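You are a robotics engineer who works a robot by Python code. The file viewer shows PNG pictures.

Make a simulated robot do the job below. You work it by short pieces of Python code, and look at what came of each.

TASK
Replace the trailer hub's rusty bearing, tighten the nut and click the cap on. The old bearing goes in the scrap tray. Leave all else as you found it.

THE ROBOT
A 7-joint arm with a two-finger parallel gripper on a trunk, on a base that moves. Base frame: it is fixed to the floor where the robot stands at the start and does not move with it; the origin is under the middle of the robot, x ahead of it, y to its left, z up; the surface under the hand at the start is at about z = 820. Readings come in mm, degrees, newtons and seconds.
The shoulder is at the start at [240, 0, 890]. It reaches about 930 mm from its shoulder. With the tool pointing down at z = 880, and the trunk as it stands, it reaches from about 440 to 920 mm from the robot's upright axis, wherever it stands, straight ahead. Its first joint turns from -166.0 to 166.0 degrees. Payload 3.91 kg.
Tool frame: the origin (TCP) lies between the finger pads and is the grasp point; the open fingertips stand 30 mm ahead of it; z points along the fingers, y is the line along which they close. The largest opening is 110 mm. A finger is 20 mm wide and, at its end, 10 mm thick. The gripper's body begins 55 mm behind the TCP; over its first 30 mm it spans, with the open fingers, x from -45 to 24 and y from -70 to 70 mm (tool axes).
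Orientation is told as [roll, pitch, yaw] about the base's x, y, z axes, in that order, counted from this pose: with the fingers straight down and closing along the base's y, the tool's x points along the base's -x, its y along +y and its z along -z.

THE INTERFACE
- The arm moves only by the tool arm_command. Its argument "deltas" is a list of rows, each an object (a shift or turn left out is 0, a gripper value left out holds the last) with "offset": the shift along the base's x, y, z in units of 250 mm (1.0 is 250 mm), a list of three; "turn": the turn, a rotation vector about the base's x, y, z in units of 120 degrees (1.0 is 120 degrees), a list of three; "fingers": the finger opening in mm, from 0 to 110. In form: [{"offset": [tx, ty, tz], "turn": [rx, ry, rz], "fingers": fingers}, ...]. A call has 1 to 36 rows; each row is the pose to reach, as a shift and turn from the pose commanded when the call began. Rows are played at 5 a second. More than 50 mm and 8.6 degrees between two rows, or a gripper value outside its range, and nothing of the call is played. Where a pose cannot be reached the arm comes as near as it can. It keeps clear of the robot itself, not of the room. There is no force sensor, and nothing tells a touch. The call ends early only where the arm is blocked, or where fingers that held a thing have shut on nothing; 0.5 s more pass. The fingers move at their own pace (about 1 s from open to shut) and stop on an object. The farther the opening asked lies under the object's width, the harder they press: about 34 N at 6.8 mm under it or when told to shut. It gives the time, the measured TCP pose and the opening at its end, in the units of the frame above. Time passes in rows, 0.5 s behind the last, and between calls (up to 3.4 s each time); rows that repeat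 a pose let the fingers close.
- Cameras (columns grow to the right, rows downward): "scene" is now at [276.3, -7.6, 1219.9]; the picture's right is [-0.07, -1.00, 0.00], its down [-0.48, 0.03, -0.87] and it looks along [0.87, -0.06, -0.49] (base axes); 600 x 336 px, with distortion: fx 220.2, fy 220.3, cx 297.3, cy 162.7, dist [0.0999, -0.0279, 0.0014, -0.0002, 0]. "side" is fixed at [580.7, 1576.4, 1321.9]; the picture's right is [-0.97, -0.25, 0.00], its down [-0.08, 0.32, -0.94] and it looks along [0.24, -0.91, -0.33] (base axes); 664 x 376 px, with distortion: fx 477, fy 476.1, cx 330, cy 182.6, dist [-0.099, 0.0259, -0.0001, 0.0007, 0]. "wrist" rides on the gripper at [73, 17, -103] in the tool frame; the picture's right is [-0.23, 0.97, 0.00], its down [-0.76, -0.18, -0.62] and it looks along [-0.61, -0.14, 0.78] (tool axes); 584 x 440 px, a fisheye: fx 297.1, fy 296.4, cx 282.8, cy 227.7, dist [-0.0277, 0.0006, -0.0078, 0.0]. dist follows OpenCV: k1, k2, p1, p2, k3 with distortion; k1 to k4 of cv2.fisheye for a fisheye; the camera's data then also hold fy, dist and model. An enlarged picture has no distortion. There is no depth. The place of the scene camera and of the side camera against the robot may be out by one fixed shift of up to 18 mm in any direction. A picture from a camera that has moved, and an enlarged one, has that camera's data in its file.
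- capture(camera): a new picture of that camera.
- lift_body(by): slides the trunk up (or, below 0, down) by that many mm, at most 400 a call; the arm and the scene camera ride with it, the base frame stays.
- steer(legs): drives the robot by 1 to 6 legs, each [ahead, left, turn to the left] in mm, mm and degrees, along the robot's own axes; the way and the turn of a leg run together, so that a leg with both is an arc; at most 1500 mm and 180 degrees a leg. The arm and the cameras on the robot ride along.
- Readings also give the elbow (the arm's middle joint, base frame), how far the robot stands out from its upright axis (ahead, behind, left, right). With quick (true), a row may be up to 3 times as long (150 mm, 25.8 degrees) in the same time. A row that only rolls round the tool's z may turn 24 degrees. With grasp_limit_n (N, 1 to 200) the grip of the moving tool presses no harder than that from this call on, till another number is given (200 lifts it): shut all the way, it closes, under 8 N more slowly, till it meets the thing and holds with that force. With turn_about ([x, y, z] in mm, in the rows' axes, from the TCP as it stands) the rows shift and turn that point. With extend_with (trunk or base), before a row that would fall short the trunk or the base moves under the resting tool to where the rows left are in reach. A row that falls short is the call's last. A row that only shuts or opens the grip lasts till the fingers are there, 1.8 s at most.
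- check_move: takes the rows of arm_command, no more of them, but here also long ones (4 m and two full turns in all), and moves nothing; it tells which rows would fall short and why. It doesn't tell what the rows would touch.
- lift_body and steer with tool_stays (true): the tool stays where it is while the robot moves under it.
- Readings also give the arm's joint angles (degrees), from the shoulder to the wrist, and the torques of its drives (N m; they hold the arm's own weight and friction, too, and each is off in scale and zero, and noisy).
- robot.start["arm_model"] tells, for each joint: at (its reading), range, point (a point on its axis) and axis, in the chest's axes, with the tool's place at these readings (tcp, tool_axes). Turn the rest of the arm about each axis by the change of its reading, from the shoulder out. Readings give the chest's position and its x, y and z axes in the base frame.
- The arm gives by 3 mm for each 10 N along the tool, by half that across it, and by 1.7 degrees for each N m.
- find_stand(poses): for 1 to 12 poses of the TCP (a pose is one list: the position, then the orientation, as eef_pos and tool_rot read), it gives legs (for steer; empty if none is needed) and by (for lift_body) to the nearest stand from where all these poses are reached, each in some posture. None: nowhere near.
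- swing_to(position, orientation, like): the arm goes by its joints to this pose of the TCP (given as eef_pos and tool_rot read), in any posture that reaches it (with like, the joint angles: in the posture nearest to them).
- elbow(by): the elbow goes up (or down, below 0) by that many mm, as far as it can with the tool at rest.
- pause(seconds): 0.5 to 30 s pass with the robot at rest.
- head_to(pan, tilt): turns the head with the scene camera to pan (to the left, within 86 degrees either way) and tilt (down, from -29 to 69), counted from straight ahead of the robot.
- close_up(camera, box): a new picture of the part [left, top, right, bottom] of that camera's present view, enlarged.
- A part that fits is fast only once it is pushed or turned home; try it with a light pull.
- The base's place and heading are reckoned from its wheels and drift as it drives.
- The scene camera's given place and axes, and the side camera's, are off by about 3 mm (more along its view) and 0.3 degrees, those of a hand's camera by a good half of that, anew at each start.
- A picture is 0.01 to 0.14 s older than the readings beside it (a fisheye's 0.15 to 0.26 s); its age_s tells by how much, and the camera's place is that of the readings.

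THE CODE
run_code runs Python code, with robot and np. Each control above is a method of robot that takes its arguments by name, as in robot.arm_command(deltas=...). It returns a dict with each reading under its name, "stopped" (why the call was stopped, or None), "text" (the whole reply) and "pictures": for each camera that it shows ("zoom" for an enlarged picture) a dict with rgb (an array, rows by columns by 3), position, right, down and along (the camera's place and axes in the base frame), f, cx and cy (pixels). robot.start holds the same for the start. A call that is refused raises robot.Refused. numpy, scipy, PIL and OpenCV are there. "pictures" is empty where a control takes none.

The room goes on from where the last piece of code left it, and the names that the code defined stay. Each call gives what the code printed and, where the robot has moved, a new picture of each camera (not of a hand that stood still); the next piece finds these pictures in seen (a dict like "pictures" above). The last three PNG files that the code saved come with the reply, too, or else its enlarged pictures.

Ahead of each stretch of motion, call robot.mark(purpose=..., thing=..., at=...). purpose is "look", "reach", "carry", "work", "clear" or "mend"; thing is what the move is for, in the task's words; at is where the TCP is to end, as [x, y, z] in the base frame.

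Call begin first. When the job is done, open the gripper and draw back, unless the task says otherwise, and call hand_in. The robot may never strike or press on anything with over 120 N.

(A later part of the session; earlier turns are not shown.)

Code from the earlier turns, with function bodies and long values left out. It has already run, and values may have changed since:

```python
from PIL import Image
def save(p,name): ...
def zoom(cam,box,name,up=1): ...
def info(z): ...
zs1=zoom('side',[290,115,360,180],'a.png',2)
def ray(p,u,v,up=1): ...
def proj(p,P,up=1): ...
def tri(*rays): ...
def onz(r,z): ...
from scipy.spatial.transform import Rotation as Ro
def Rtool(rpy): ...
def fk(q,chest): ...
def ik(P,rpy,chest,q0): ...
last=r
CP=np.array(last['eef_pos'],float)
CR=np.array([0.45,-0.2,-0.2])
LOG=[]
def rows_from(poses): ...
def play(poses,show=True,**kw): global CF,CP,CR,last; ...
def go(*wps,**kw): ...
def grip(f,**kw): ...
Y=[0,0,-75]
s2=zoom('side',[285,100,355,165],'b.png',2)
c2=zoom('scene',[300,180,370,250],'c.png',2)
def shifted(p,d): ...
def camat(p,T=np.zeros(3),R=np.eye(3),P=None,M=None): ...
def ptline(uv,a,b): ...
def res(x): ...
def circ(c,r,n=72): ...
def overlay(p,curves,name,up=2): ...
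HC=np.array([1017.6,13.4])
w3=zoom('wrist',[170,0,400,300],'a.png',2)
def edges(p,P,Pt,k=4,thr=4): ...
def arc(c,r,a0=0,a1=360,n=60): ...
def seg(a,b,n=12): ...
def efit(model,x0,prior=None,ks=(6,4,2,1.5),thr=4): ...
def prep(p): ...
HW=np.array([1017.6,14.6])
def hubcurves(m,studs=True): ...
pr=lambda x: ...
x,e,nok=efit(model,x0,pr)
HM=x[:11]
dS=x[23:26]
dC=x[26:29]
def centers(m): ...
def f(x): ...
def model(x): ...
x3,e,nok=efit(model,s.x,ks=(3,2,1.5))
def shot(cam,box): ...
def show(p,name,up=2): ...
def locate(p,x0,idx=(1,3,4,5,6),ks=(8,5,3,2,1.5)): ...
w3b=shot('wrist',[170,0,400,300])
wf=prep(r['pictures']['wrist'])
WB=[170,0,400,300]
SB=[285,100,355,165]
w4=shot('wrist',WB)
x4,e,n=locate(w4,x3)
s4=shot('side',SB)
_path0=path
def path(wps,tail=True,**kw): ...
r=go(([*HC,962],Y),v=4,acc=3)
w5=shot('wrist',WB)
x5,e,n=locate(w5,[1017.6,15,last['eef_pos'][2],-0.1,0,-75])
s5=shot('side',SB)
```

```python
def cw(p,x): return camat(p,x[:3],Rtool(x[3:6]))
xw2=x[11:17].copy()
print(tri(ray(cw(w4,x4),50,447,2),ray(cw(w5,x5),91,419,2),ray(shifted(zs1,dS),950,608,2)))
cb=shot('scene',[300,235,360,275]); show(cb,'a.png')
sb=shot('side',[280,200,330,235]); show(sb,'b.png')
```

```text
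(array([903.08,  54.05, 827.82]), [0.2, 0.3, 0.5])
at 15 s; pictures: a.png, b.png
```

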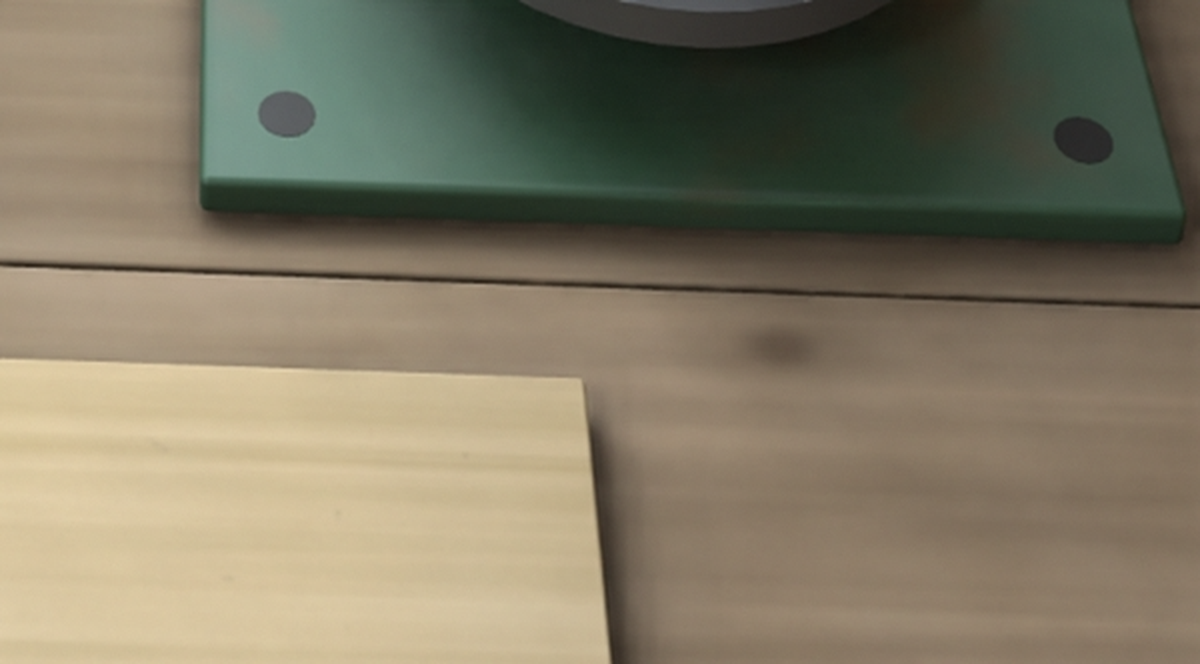

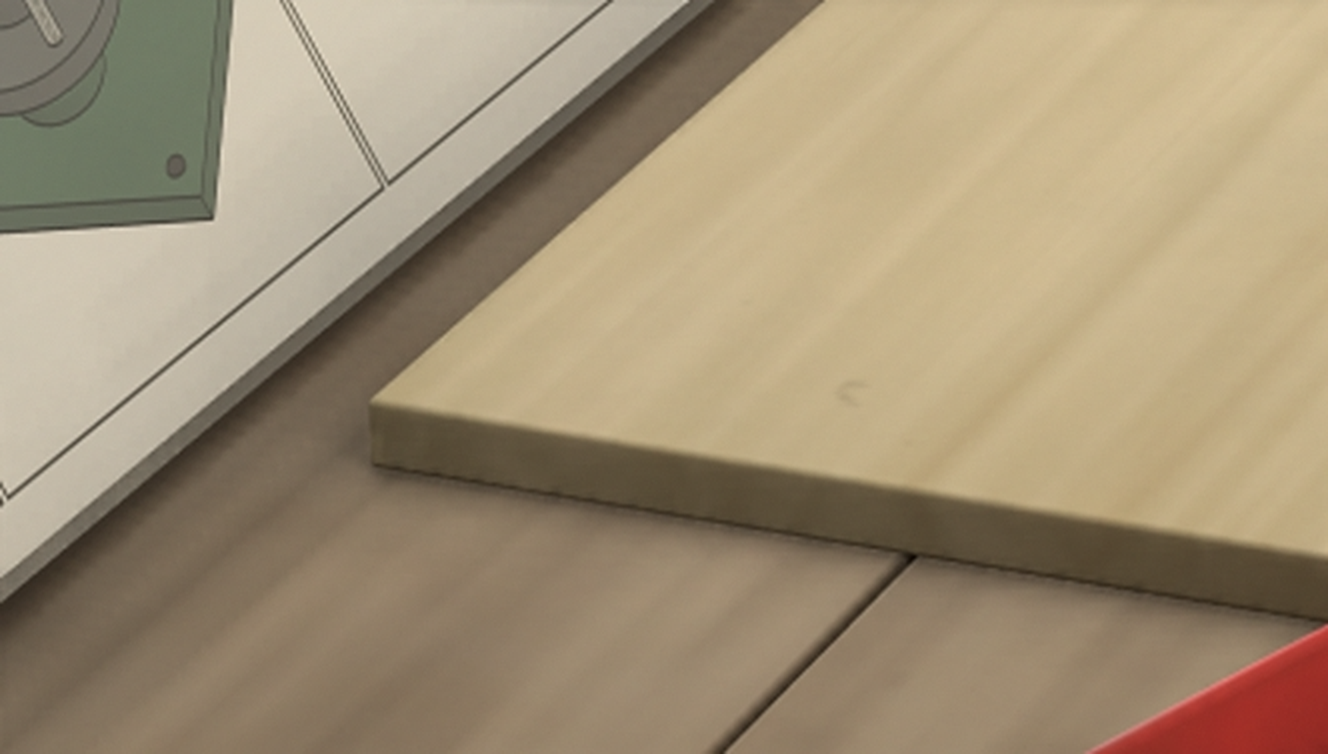

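```python
CAP=np.array([860.,205.])
robot.mark(purpose='carry',thing='cap',at=[*CAP,865.5])
r=go(([*HC,1022],Y),([930,105,1005],Y),([*CAP,925],Y),([*CAP,865.5],Y),v=36,acc=10,blend=25)
w6=shot('wrist',WB); s6=shot('side',[325,130,405,200]); show(w6,'a.png'); show(s6,'b.png')
c6=shot('scene',[312,195,356,235]); show(c6,'c.png')
```

```text
t 18.2 cmd [860.  205.  865.5] [  0.   0. -75.] meas [859.1, 205.9, 867.5] [-0.1, 0.0, -75.0] w 55.5 
   q [54.4, 92.1, -100.0, 109.3, -91.2, 80.0, -50.4] tq [-2.27, 14.6, 6.33, -0.29, -0.18, -0.87, 0.06]
at 18 s; pictures: scene, wrist, side, a.png, b.png, c.png
```

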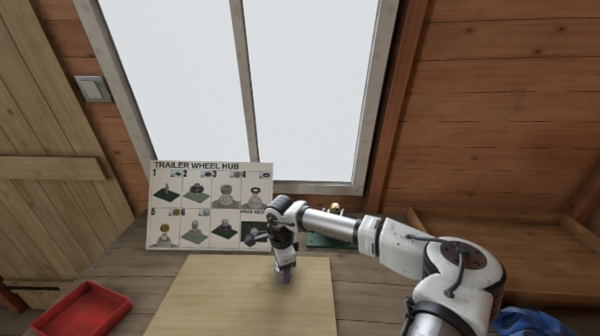

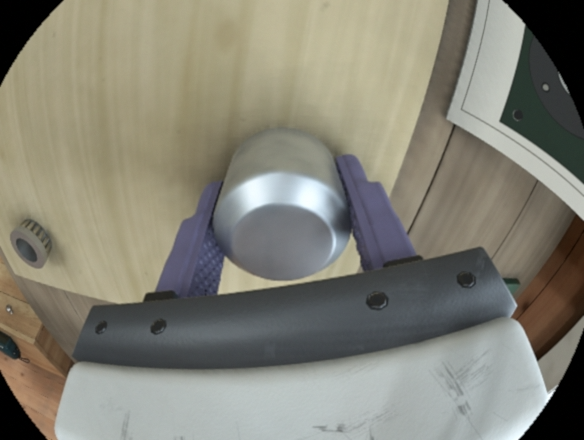

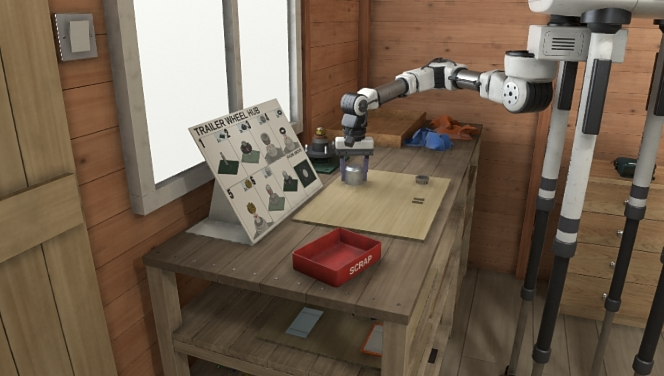

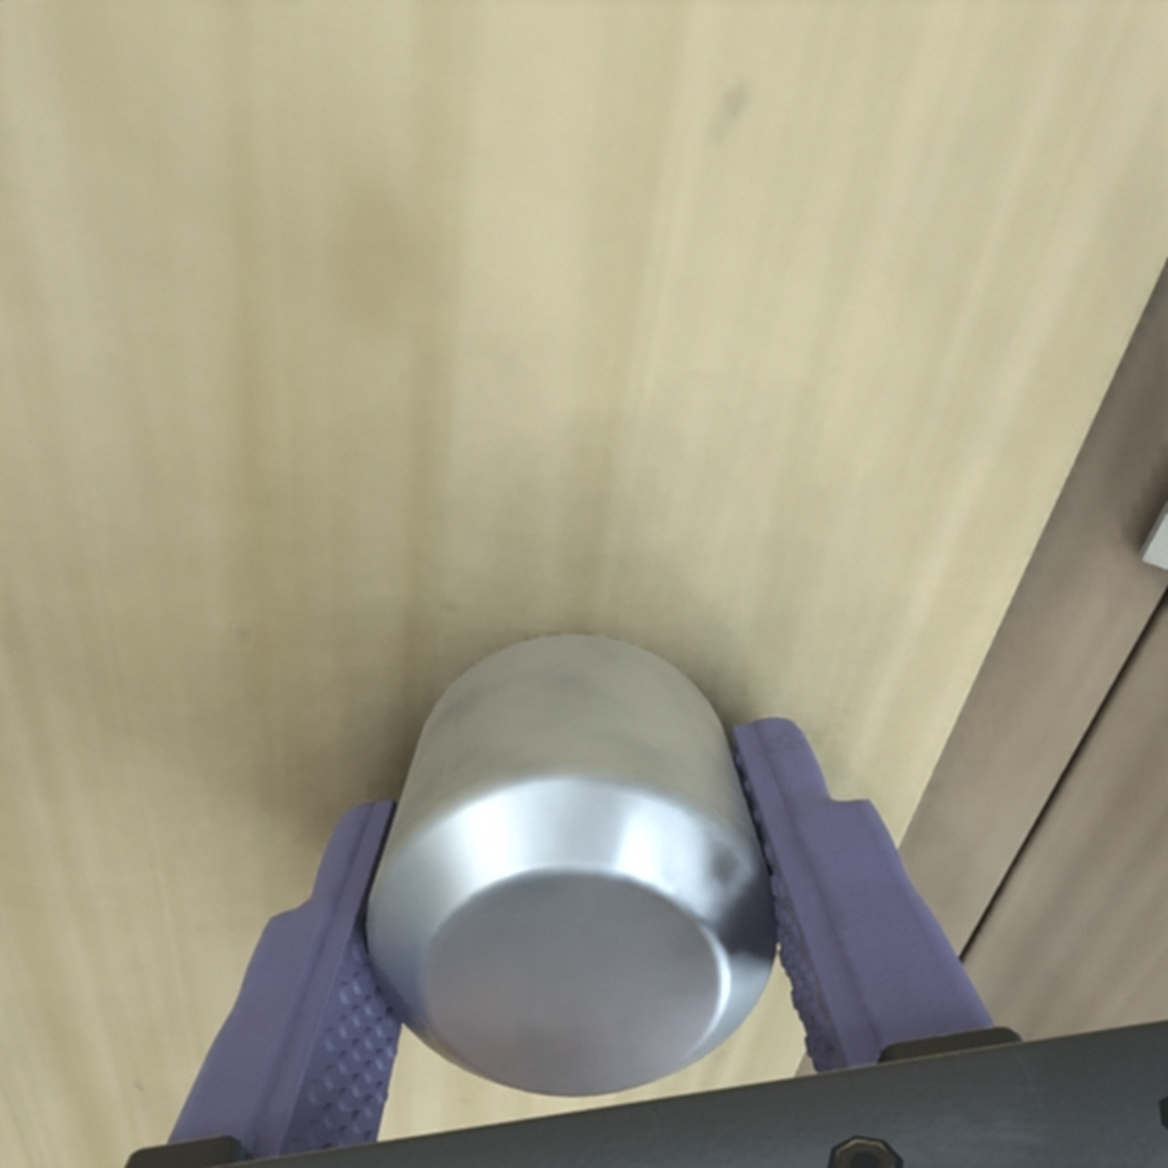

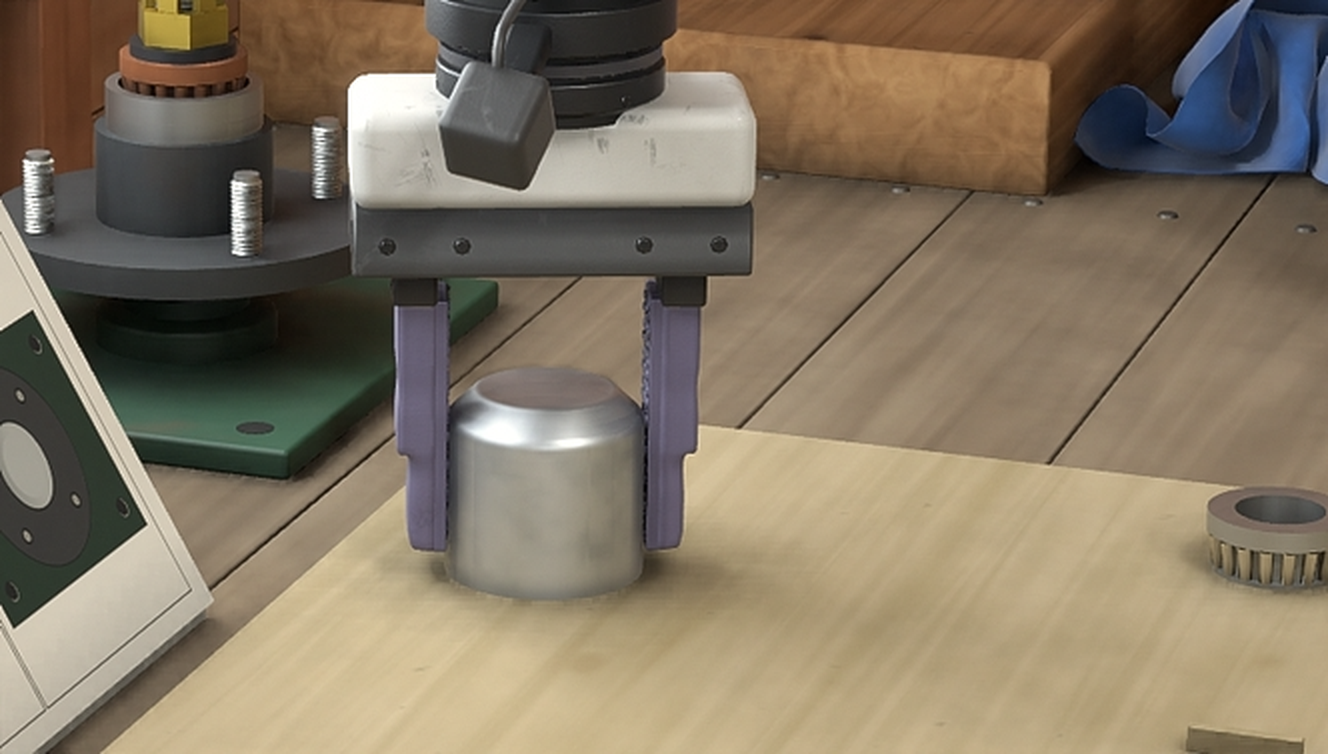

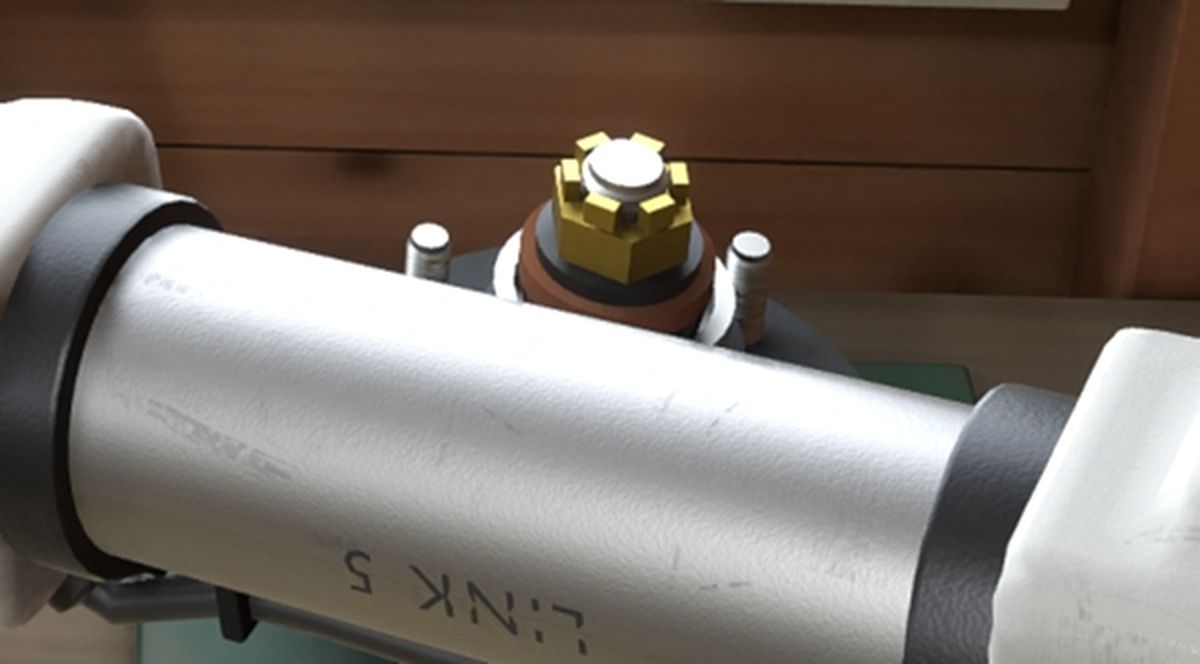

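```python
robot.mark(purpose='clear',thing='cap',at=[*CAP,940])
r=grip(72)
SN=[302,118,340,150]; CN=[312,195,356,235]
s7=shot('side',SN); c7=shot('scene',CN); w7=shot('wrist',WB)
def hexv(c,af,ang):
    a=np.radians(ang+30+60*np.arange(6)); return np.array(c)+af/np.sqrt(3)*np.stack([np.cos(a),np.sin(a),0*a],1)
def hexl(c,af,ang):
    v=hexv(c,af,ang); return np.concatenate([np.linspace(v[i],v[(i+1)%6],10) for i in range(6)])
cv=[hexl([*HW,932.5],27,14),hexl([*HW,944],27,14),circ([*HW,932.5],17.5),circ([*HW,928.5],21),circ([*HW,916],25),circ([*HW,952],8)]
overlay(shifted(s7,dS),cv,'a.png'); overlay(shifted(c7,dC),cv,'b.png'); show(s7,'c.png')
```

```text
t 19.0 cmd [860.  205.  865.5] [  0.   0. -75.] meas [859.7, 206.2, 865.0] [-0.1, 0.0, -75.0] w 71.4 
   q [54.3, 92.0, -100.2, 109.3, -91.4, 79.8, -50.3] tq [0.18, 17.73, 8.14, 0.32, -0.01, -0.08, 0.01]
at 19 s; pictures: scene, wrist, side, a.png, b.png, c.png
```

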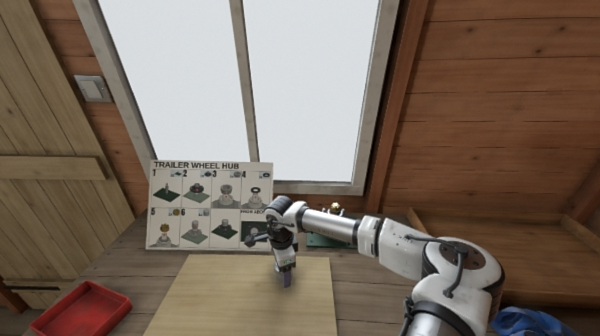

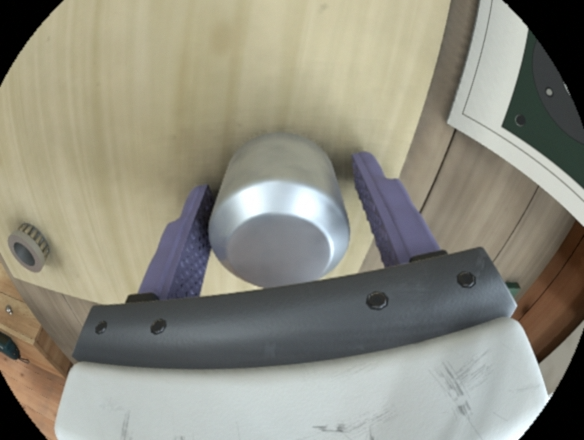

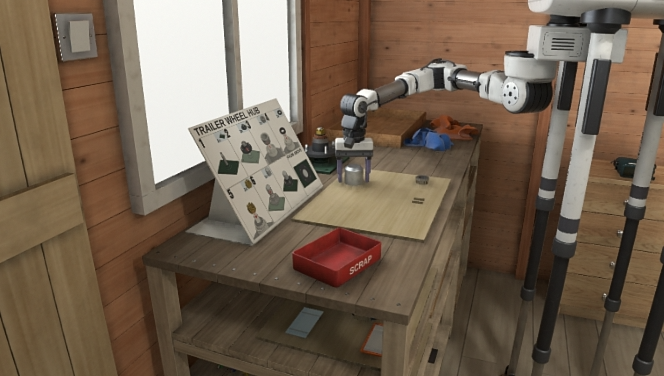

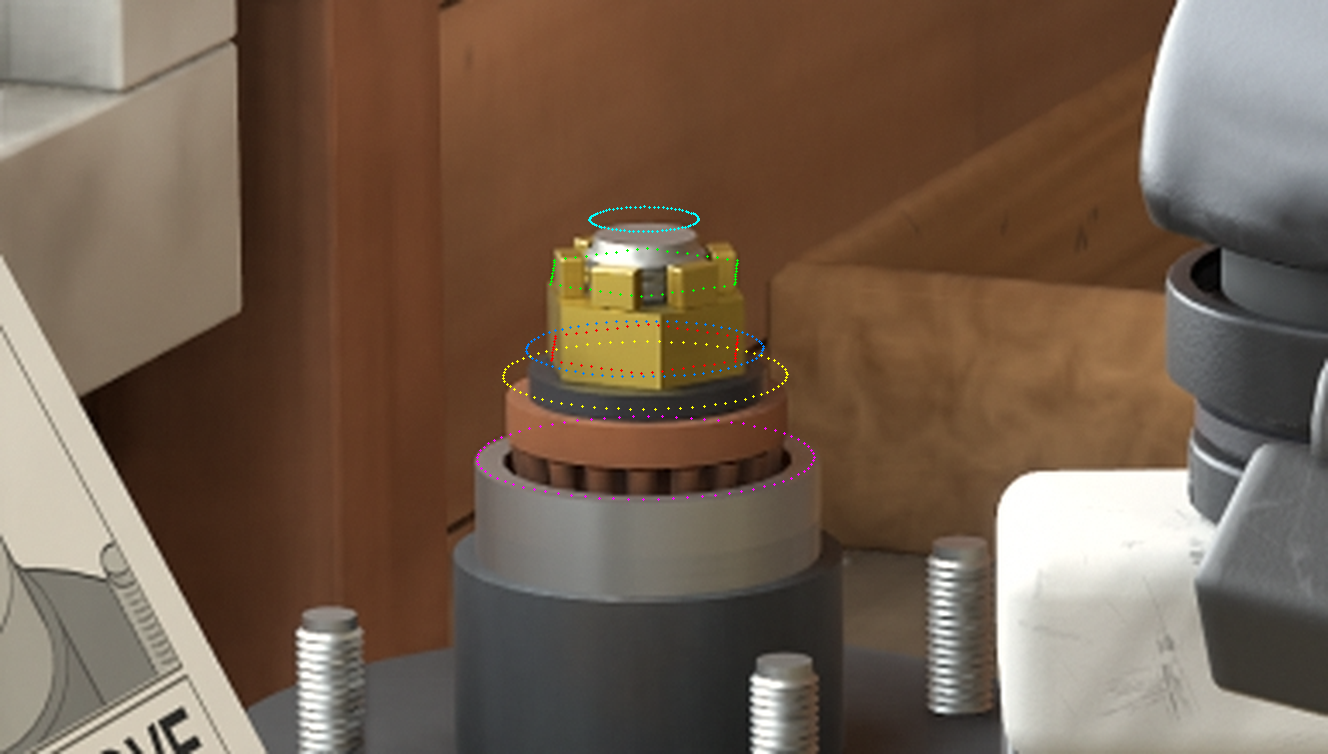

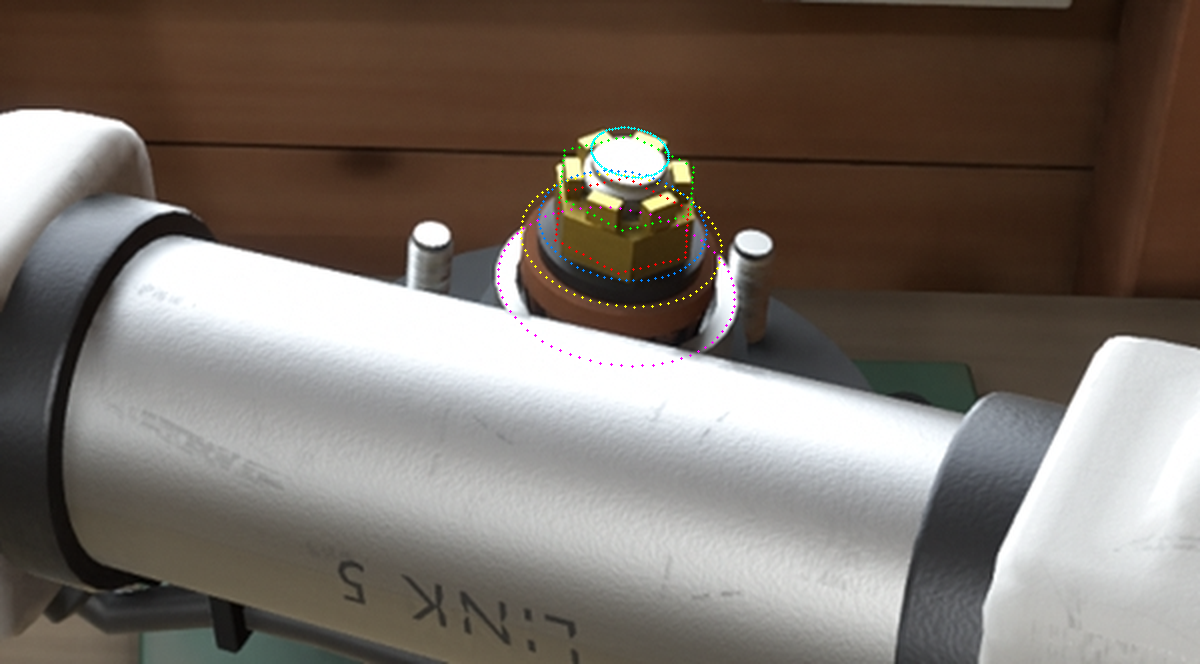

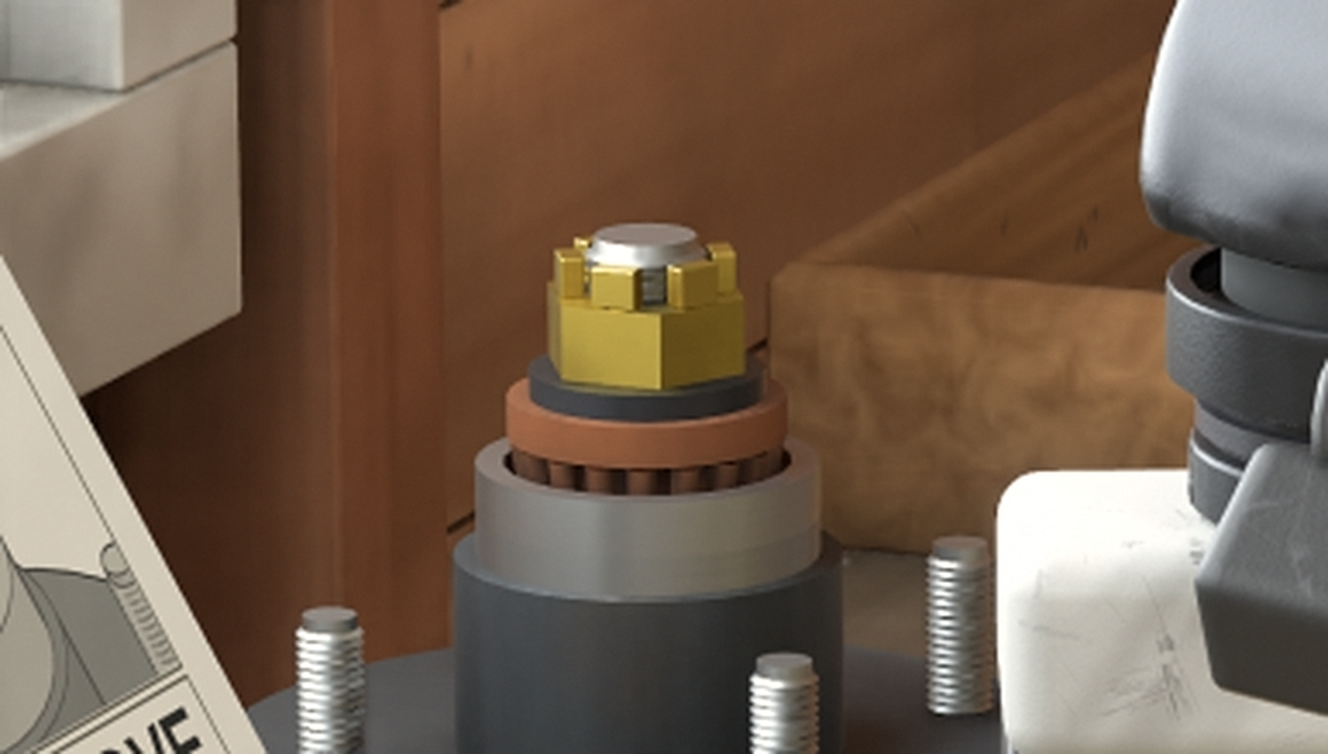

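```python
print(tri(ray(shifted(s2,dS),467,231,2),ray(shifted(c2,dC),875,63,2)),tri(ray(shifted(s2,dS),467,363,2),ray(shifted(c2,dC),862,147,2)))
ps=path([([*CAP,935],[0,0,-100]),([945,100,1010],[0,0,-200]),([*HC,1003],[0,0,-290]),([*HC,986],[0,0,-306.9])],v=40,w=8.3,acc=14)
print(len(ps)); print(robot.check_move(deltas=rows_from(ps))['text'])
for p in ps: print(p)
```

```text
(array([1124.05, -122.69,  944.17]), [0.1, 0.1]) (array([1125.4 , -124.09,  899.72]), [0.1, 0.1])
32
would fall short: row 24, 25, 26, 27, 28, 29, 30, 31, 32 (row 24: joint 7 at its end (1 is at the shoulder); short by 4.0 mm and 86.0 degrees; another posture of the arm reaches the last pose; with extend_with the robot looks for a place from which the rows are in reach)
(array([860.  , 205.  , 869.49]), array([  0.  ,   0.  , -76.43]), None)
(array([860.  , 205.  , 881.44]), array([  0.  ,   0.  , -80.73]), None)
(array([860.  , 205.  , 901.31]), array([  0.  ,   0.  , -87.88]), None)
(array([860.07, 204.91, 924.05]), array([  0.  ,   0.  , -96.13]), None)
(array([863.74, 200.37, 938.21]), array([   0.  ,    0.  , -104.37]), None)
(array([870.72, 191.75, 944.46]), array([   0.  ,    0.  , -112.62]), None)
(array([877.73, 183.09, 950.65]), array([   0.  ,    0.  , -120.86]), None)
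(array([884.74, 174.44, 956.83]), array([   0.  ,    0.  , -129.11]), None)
(array([891.75, 165.78, 963.02]), array([   0.  ,    0.  , -137.35]), None)
(array([898.76, 157.12, 969.2 ]), array([   0. ,    0. , -145.6]), None)
(array([905.77, 148.46, 975.38]), array([   0.  ,    0.  , -153.84]), None)
(array([912.78, 139.81, 981.57]), array([   0.  ,    0.  , -162.09]), None)
(array([919.79, 131.15, 987.75]), array([   0.  ,    0.  , -170.34]), None)
(array([926.79, 122.49, 993.94]), array([   0.  ,    0.  , -178.58]), None)
(array([ 933.8 ,  113.83, 1000.12]), array([   0.  ,    0.  , -186.83]), None)
(array([ 940.81,  105.17, 1006.3 ]), array([   0.  ,    0.  , -195.07]), None)
(array([ 947.67,   96.82, 1009.6 ]), array([   0.  ,    0.  , -203.32]), None)
(array([ 954.33,   88.87, 1009.1 ]), array([   0.  ,    0.  , -211.56]), None)
(array([ 960.98,   80.94, 1008.46]), array([   0.  ,    0.  , -219.81]), None)
(array([ 967.63,   73.  , 1007.82]), array([   0.  ,    0.  , -228.06]), None)
(array([ 974.28,   65.07, 1007.18]), array([   0. ,    0. , -236.3]), None)
(array([ 980.93,   57.14, 1006.54]), array([   0.  ,    0.  , -244.55]), None)
(array([ 987.59,   49.2 , 1005.89]), array([   0.  ,    0.  , -252.79]), None)
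(array([ 994.24,   41.27, 1005.25]), array([   0.  ,    0.  , -261.04]), None)
(array([1000.89,   33.33, 1004.61]), array([   0.  ,    0.  , -269.28]), None)
(array([1007.54,   25.4 , 1003.97]), array([   0.  ,    0.  , -277.53]), None)
(array([1014.15,   17.51, 1003.28]), array([   0.  ,    0.  , -285.77]), None)
(array([1017.54,   13.47,  998.89]), array([   0.  ,    0.  , -294.02]), None)
(array([1017.6 ,   13.4 ,  991.77]), array([   0.  ,    0.  , -301.17]), None)
(array([1017.6 ,   13.4 ,  987.44]), array([   0.  ,    0.  , -305.47]), None)
(array([1017.6 ,   13.4 ,  986.09]), array([   0.  ,    0.  , -306.81]), None)
(array([1017.6,   13.4,  986. ]), array([   0. ,    0. , -306.9]), None)
at 19 s; pictures: scene, wrist, side
```

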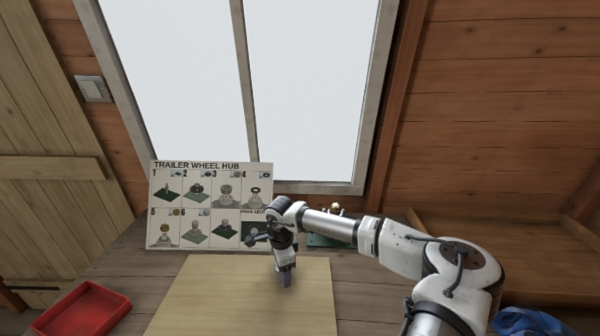

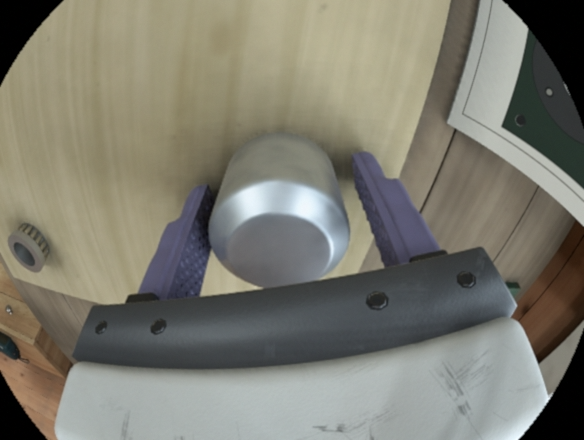

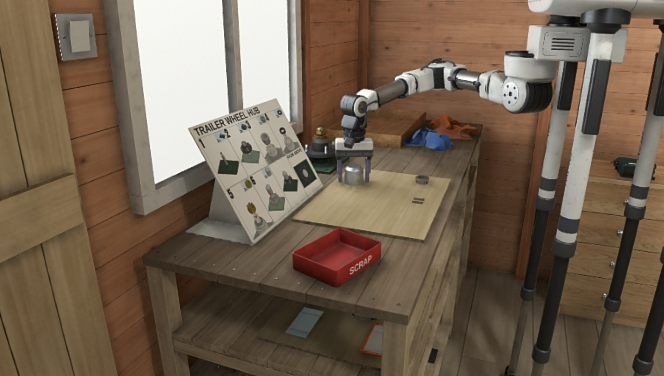

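```python
def rows_from(poses):
    Rc=Rtool(CR); rows=[]
    for p,rpy,f in poses:
        rv=Ro.from_matrix(Rtool(rpy)@Rc.T).as_rotvec(degrees=True)
        dy=rpy[2]-CR[2]
        if abs(dy)>170 and rv[2]*dy<0:
            a=np.linalg.norm(rv); rv=rv/a*(a-360)
        d={'offset':[float(x) for x in (np.array(p)-CP)/250],'turn':[float(x) for x in rv/120]}
        if f is not None: d['fingers']=float(f)
        rows.append(d)
    return rows
ps=[(p,o,(42 if i>=6 else None)) for i,(p,o,f) in enumerate(ps)]
t=robot.check_move(deltas=rows_from(ps))['text']; print(t)
if t.startswith('every'):
    robot.mark(purpose='reach',thing='nut',at=[*HC,962])
    r=play(ps); print(r['text'])
    w8=shot('wrist',WB); show(w8,'a.png'); s8=shot('side',SB); show(s8,'b.png')
```

```text
every row is in reach
t 25.5 cmd [1017.6   13.4  986. ] [   0.     0.  -306.9] meas [1017.2, 13.6, 986.1] [0.1, 0.1, 53.1] w 41.9 
   q [45.7, 104.8, -105.3, 59.0, -69.3, 85.1, 137.1] tq [-0.63, 24.59, 6.48, -4.01, 0.12, 0.12, -0.07]
clock: 25.5
eef_pos: [1017.2, 13.6, 986.1]
tool_rot: [0.1, 0.1, 53.1]
width: 41.9
joint angles: [45.7, 104.8, -105.3, 59.0, -69.3, 85.1, 137.1]
joint torques: [-0.63, 24.59, 6.48, -4.01, 0.12, 0.12, -0.07]
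elbow: [656.8, -16.7, 1209.9]
joints allow a turn about the tool's z of: [40.0, -310.0]
trunk travel left (down, up): [-643.0, 39.0]
robot x, y, heading: [148.3, 210.5, -0.2]
stands out: [928.0, 340.0, 340.0, 340.0]
chest position: [289.2, 210.7, 1128.1]
chest axes: [[1.0, -0.0043, 0.0001], [0.0043, 1.0, 0.0], [-0.0001, 0.0, 1.0]]
head pan, tilt: [-4.1, 29.0]
at 26 s; pictures: scene, wrist, side, a.png, b.png
```

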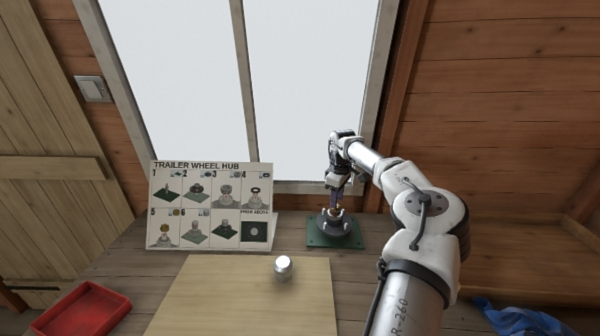

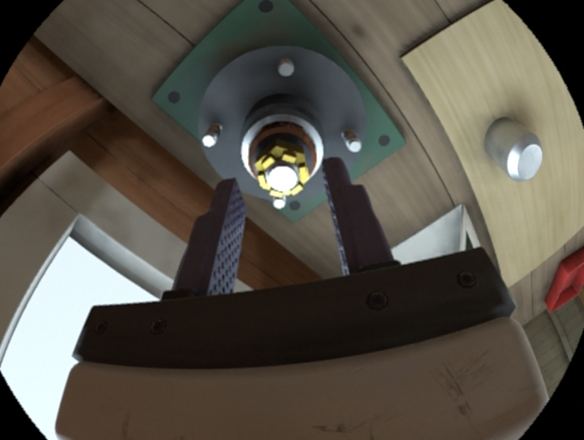

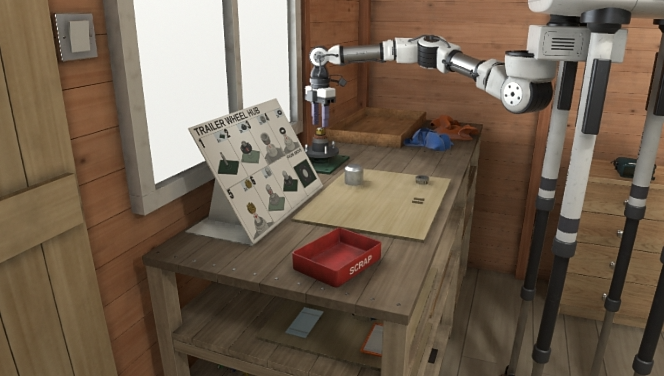

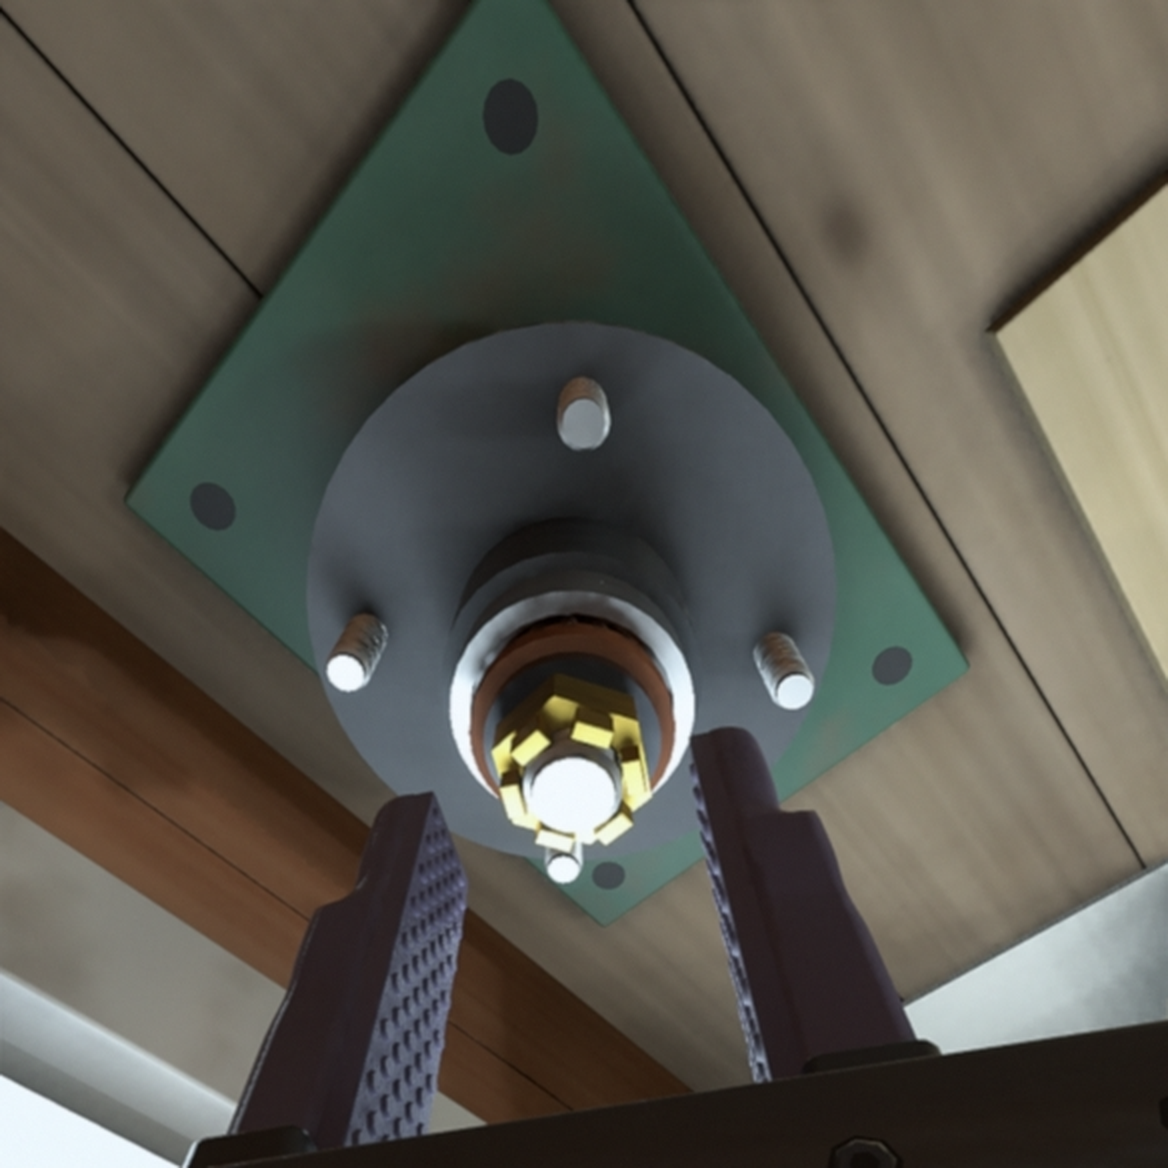

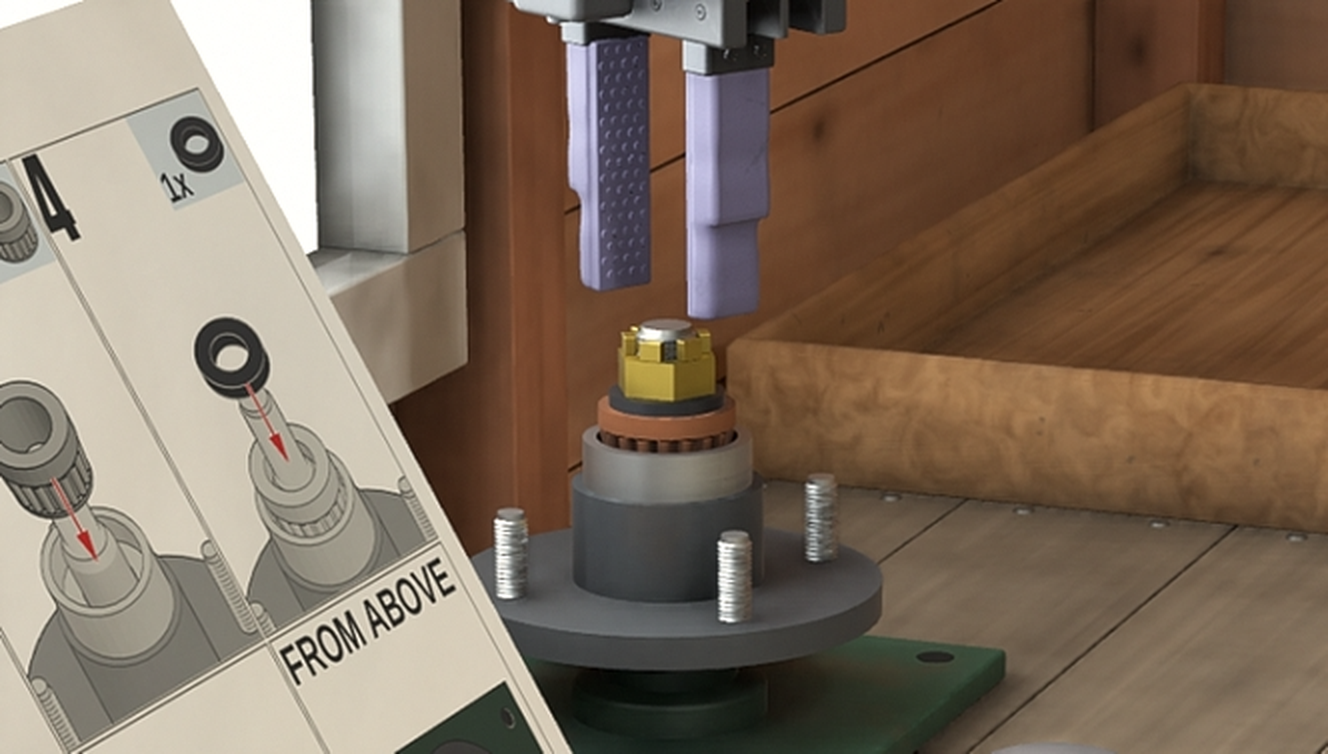

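```python
def guess(): return np.r_[last['eef_pos'],last['tool_rot'][:2],CR[2]+((last['tool_rot'][2]-CR[2]+180)%360-180)]
x8,e,n=locate(w8,guess(),idx=range(9)); print(x8,e,n)
WN=[225,105,345,225]
w8n=shot('wrist',WN)
cv=[hexl([*HW,930],27,23.1),hexl([*HW,941.6],27,23.1),circ([*HW,930],17.3),circ([*HW,926],20.7),circ([*HW,915.3],25.5),circ([*HW,949.5],7.7)]
overlay(cw(w8n,x8),cv,'a.png')
```

```text
[1017.24   14.1   986.91    0.13   -0.13 -306.17] 0.16005865589320592 [24, 24, 24, 24, 100, 16, 19, 12, 19]
at 26 s; pictures: a.png
```

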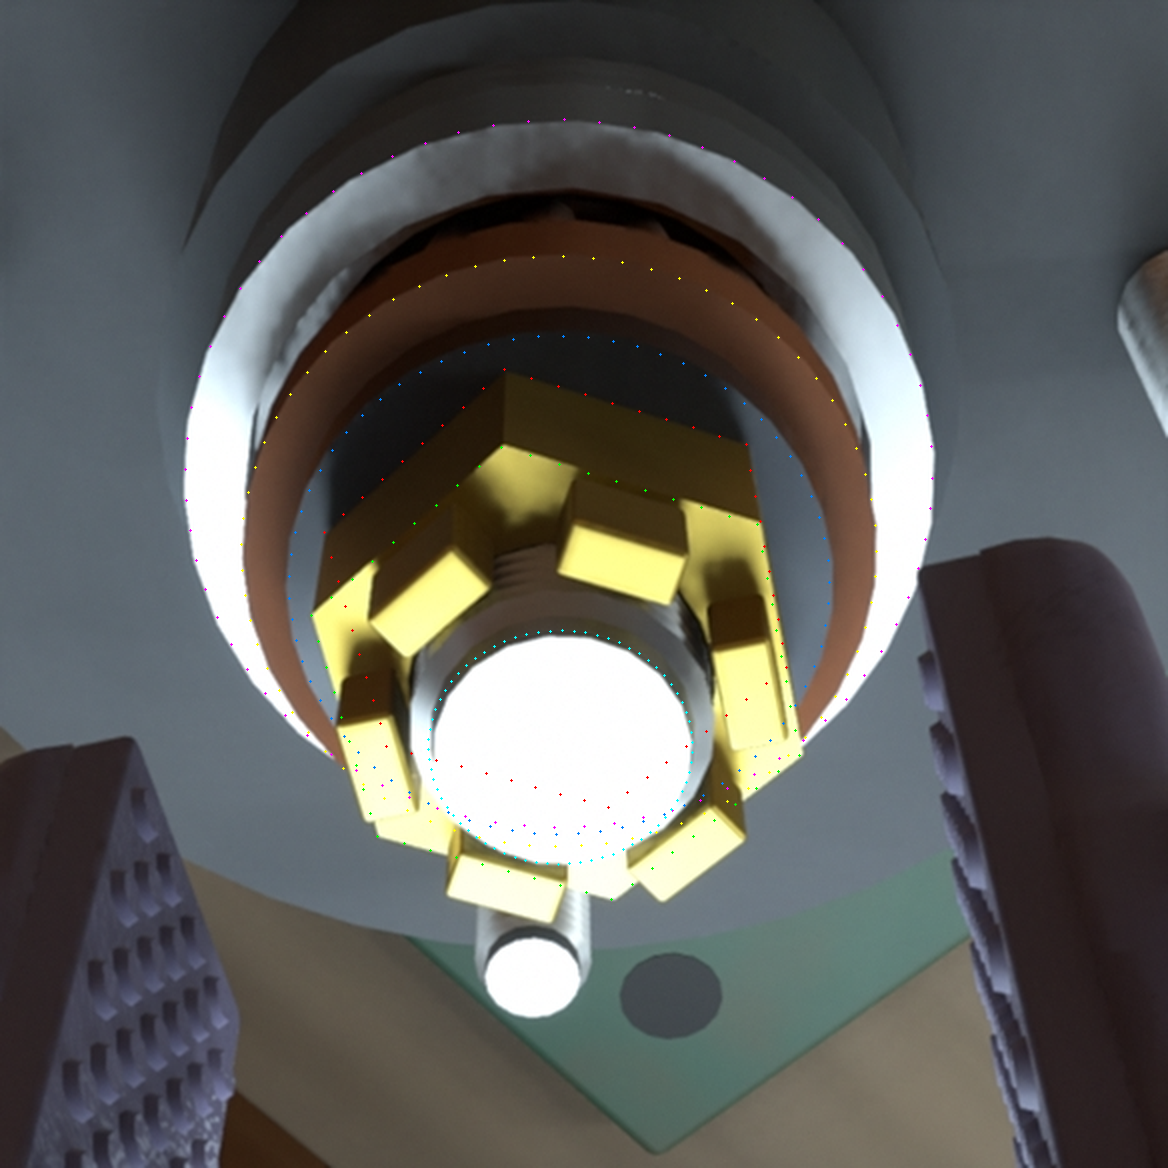

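```python
robot.mark(purpose='reach',thing='nut',at=[*HC,962])
ps=path([([*HC,962],[0,0,-306.9])],v=15,acc=7)
ps.append((ps[-1][0],ps[-1][1],0))
r=play(ps)
w9=shot('wrist',WB); x9,e,n=locate(w9,guess(),idx=range(9)); print(x9,e,n); w9n=shot('wrist',WN)
if 24<r['width']<28.5:
    robot.mark(purpose='work',thing='nut',at=[*HC,963])
    r=go(([*HC,962.5],[0,0,-246.9]),v=40,w=8.3,acc=20)
    w10=shot('wrist',WB); x10,e,n=locate(w10,guess(),idx=range(9)); print(x10,e,n); w10n=shot('wrist',WN); overlay(cw(w10n,x10),cv,'a.png')
    s10=shot('side',SN); show(s10,'b.png')
```

```text
t 27.5 cmd [1017.6   13.4  962. ] [   0.     0.  -306.9] meas [1016.1, 14.5, 961.8] [0.1, -0.1, 53.3] w 26.2 
   q [45.9, 103.0, -106.3, 60.0, -70.4, 83.0, 137.4] tq [-0.07, 24.62, 6.58, -4.25, -0.15, -0.28, -0.01]
[1016.53   13.33  961.85    0.15   -0.09 -306.81] 0.1818317052311348 [24, 24, 24, 12, 94, 18, 19, 12, 17]
t 29.9 cmd [1017.6   13.4  962.5] [   0.     0.  -246.9] meas [1018.4, 14.5, 963.1] [0.0, 0.1, 113.2] w 26.2 
   q [46.1, 100.9, -102.5, 59.5, -74.2, 85.1, 78.1] tq [0.17, 23.16, 6.16, -2.75, 0.24, 0.97, -0.07]
[1018.     13.15  962.19    0.04    0.02 -247.5 ] 0.15963935624069903 [24, 8, 24, 24, 92, 17, 8, 18, 18]
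at 30 s; pictures: scene, wrist, side, a.png, b.png
```

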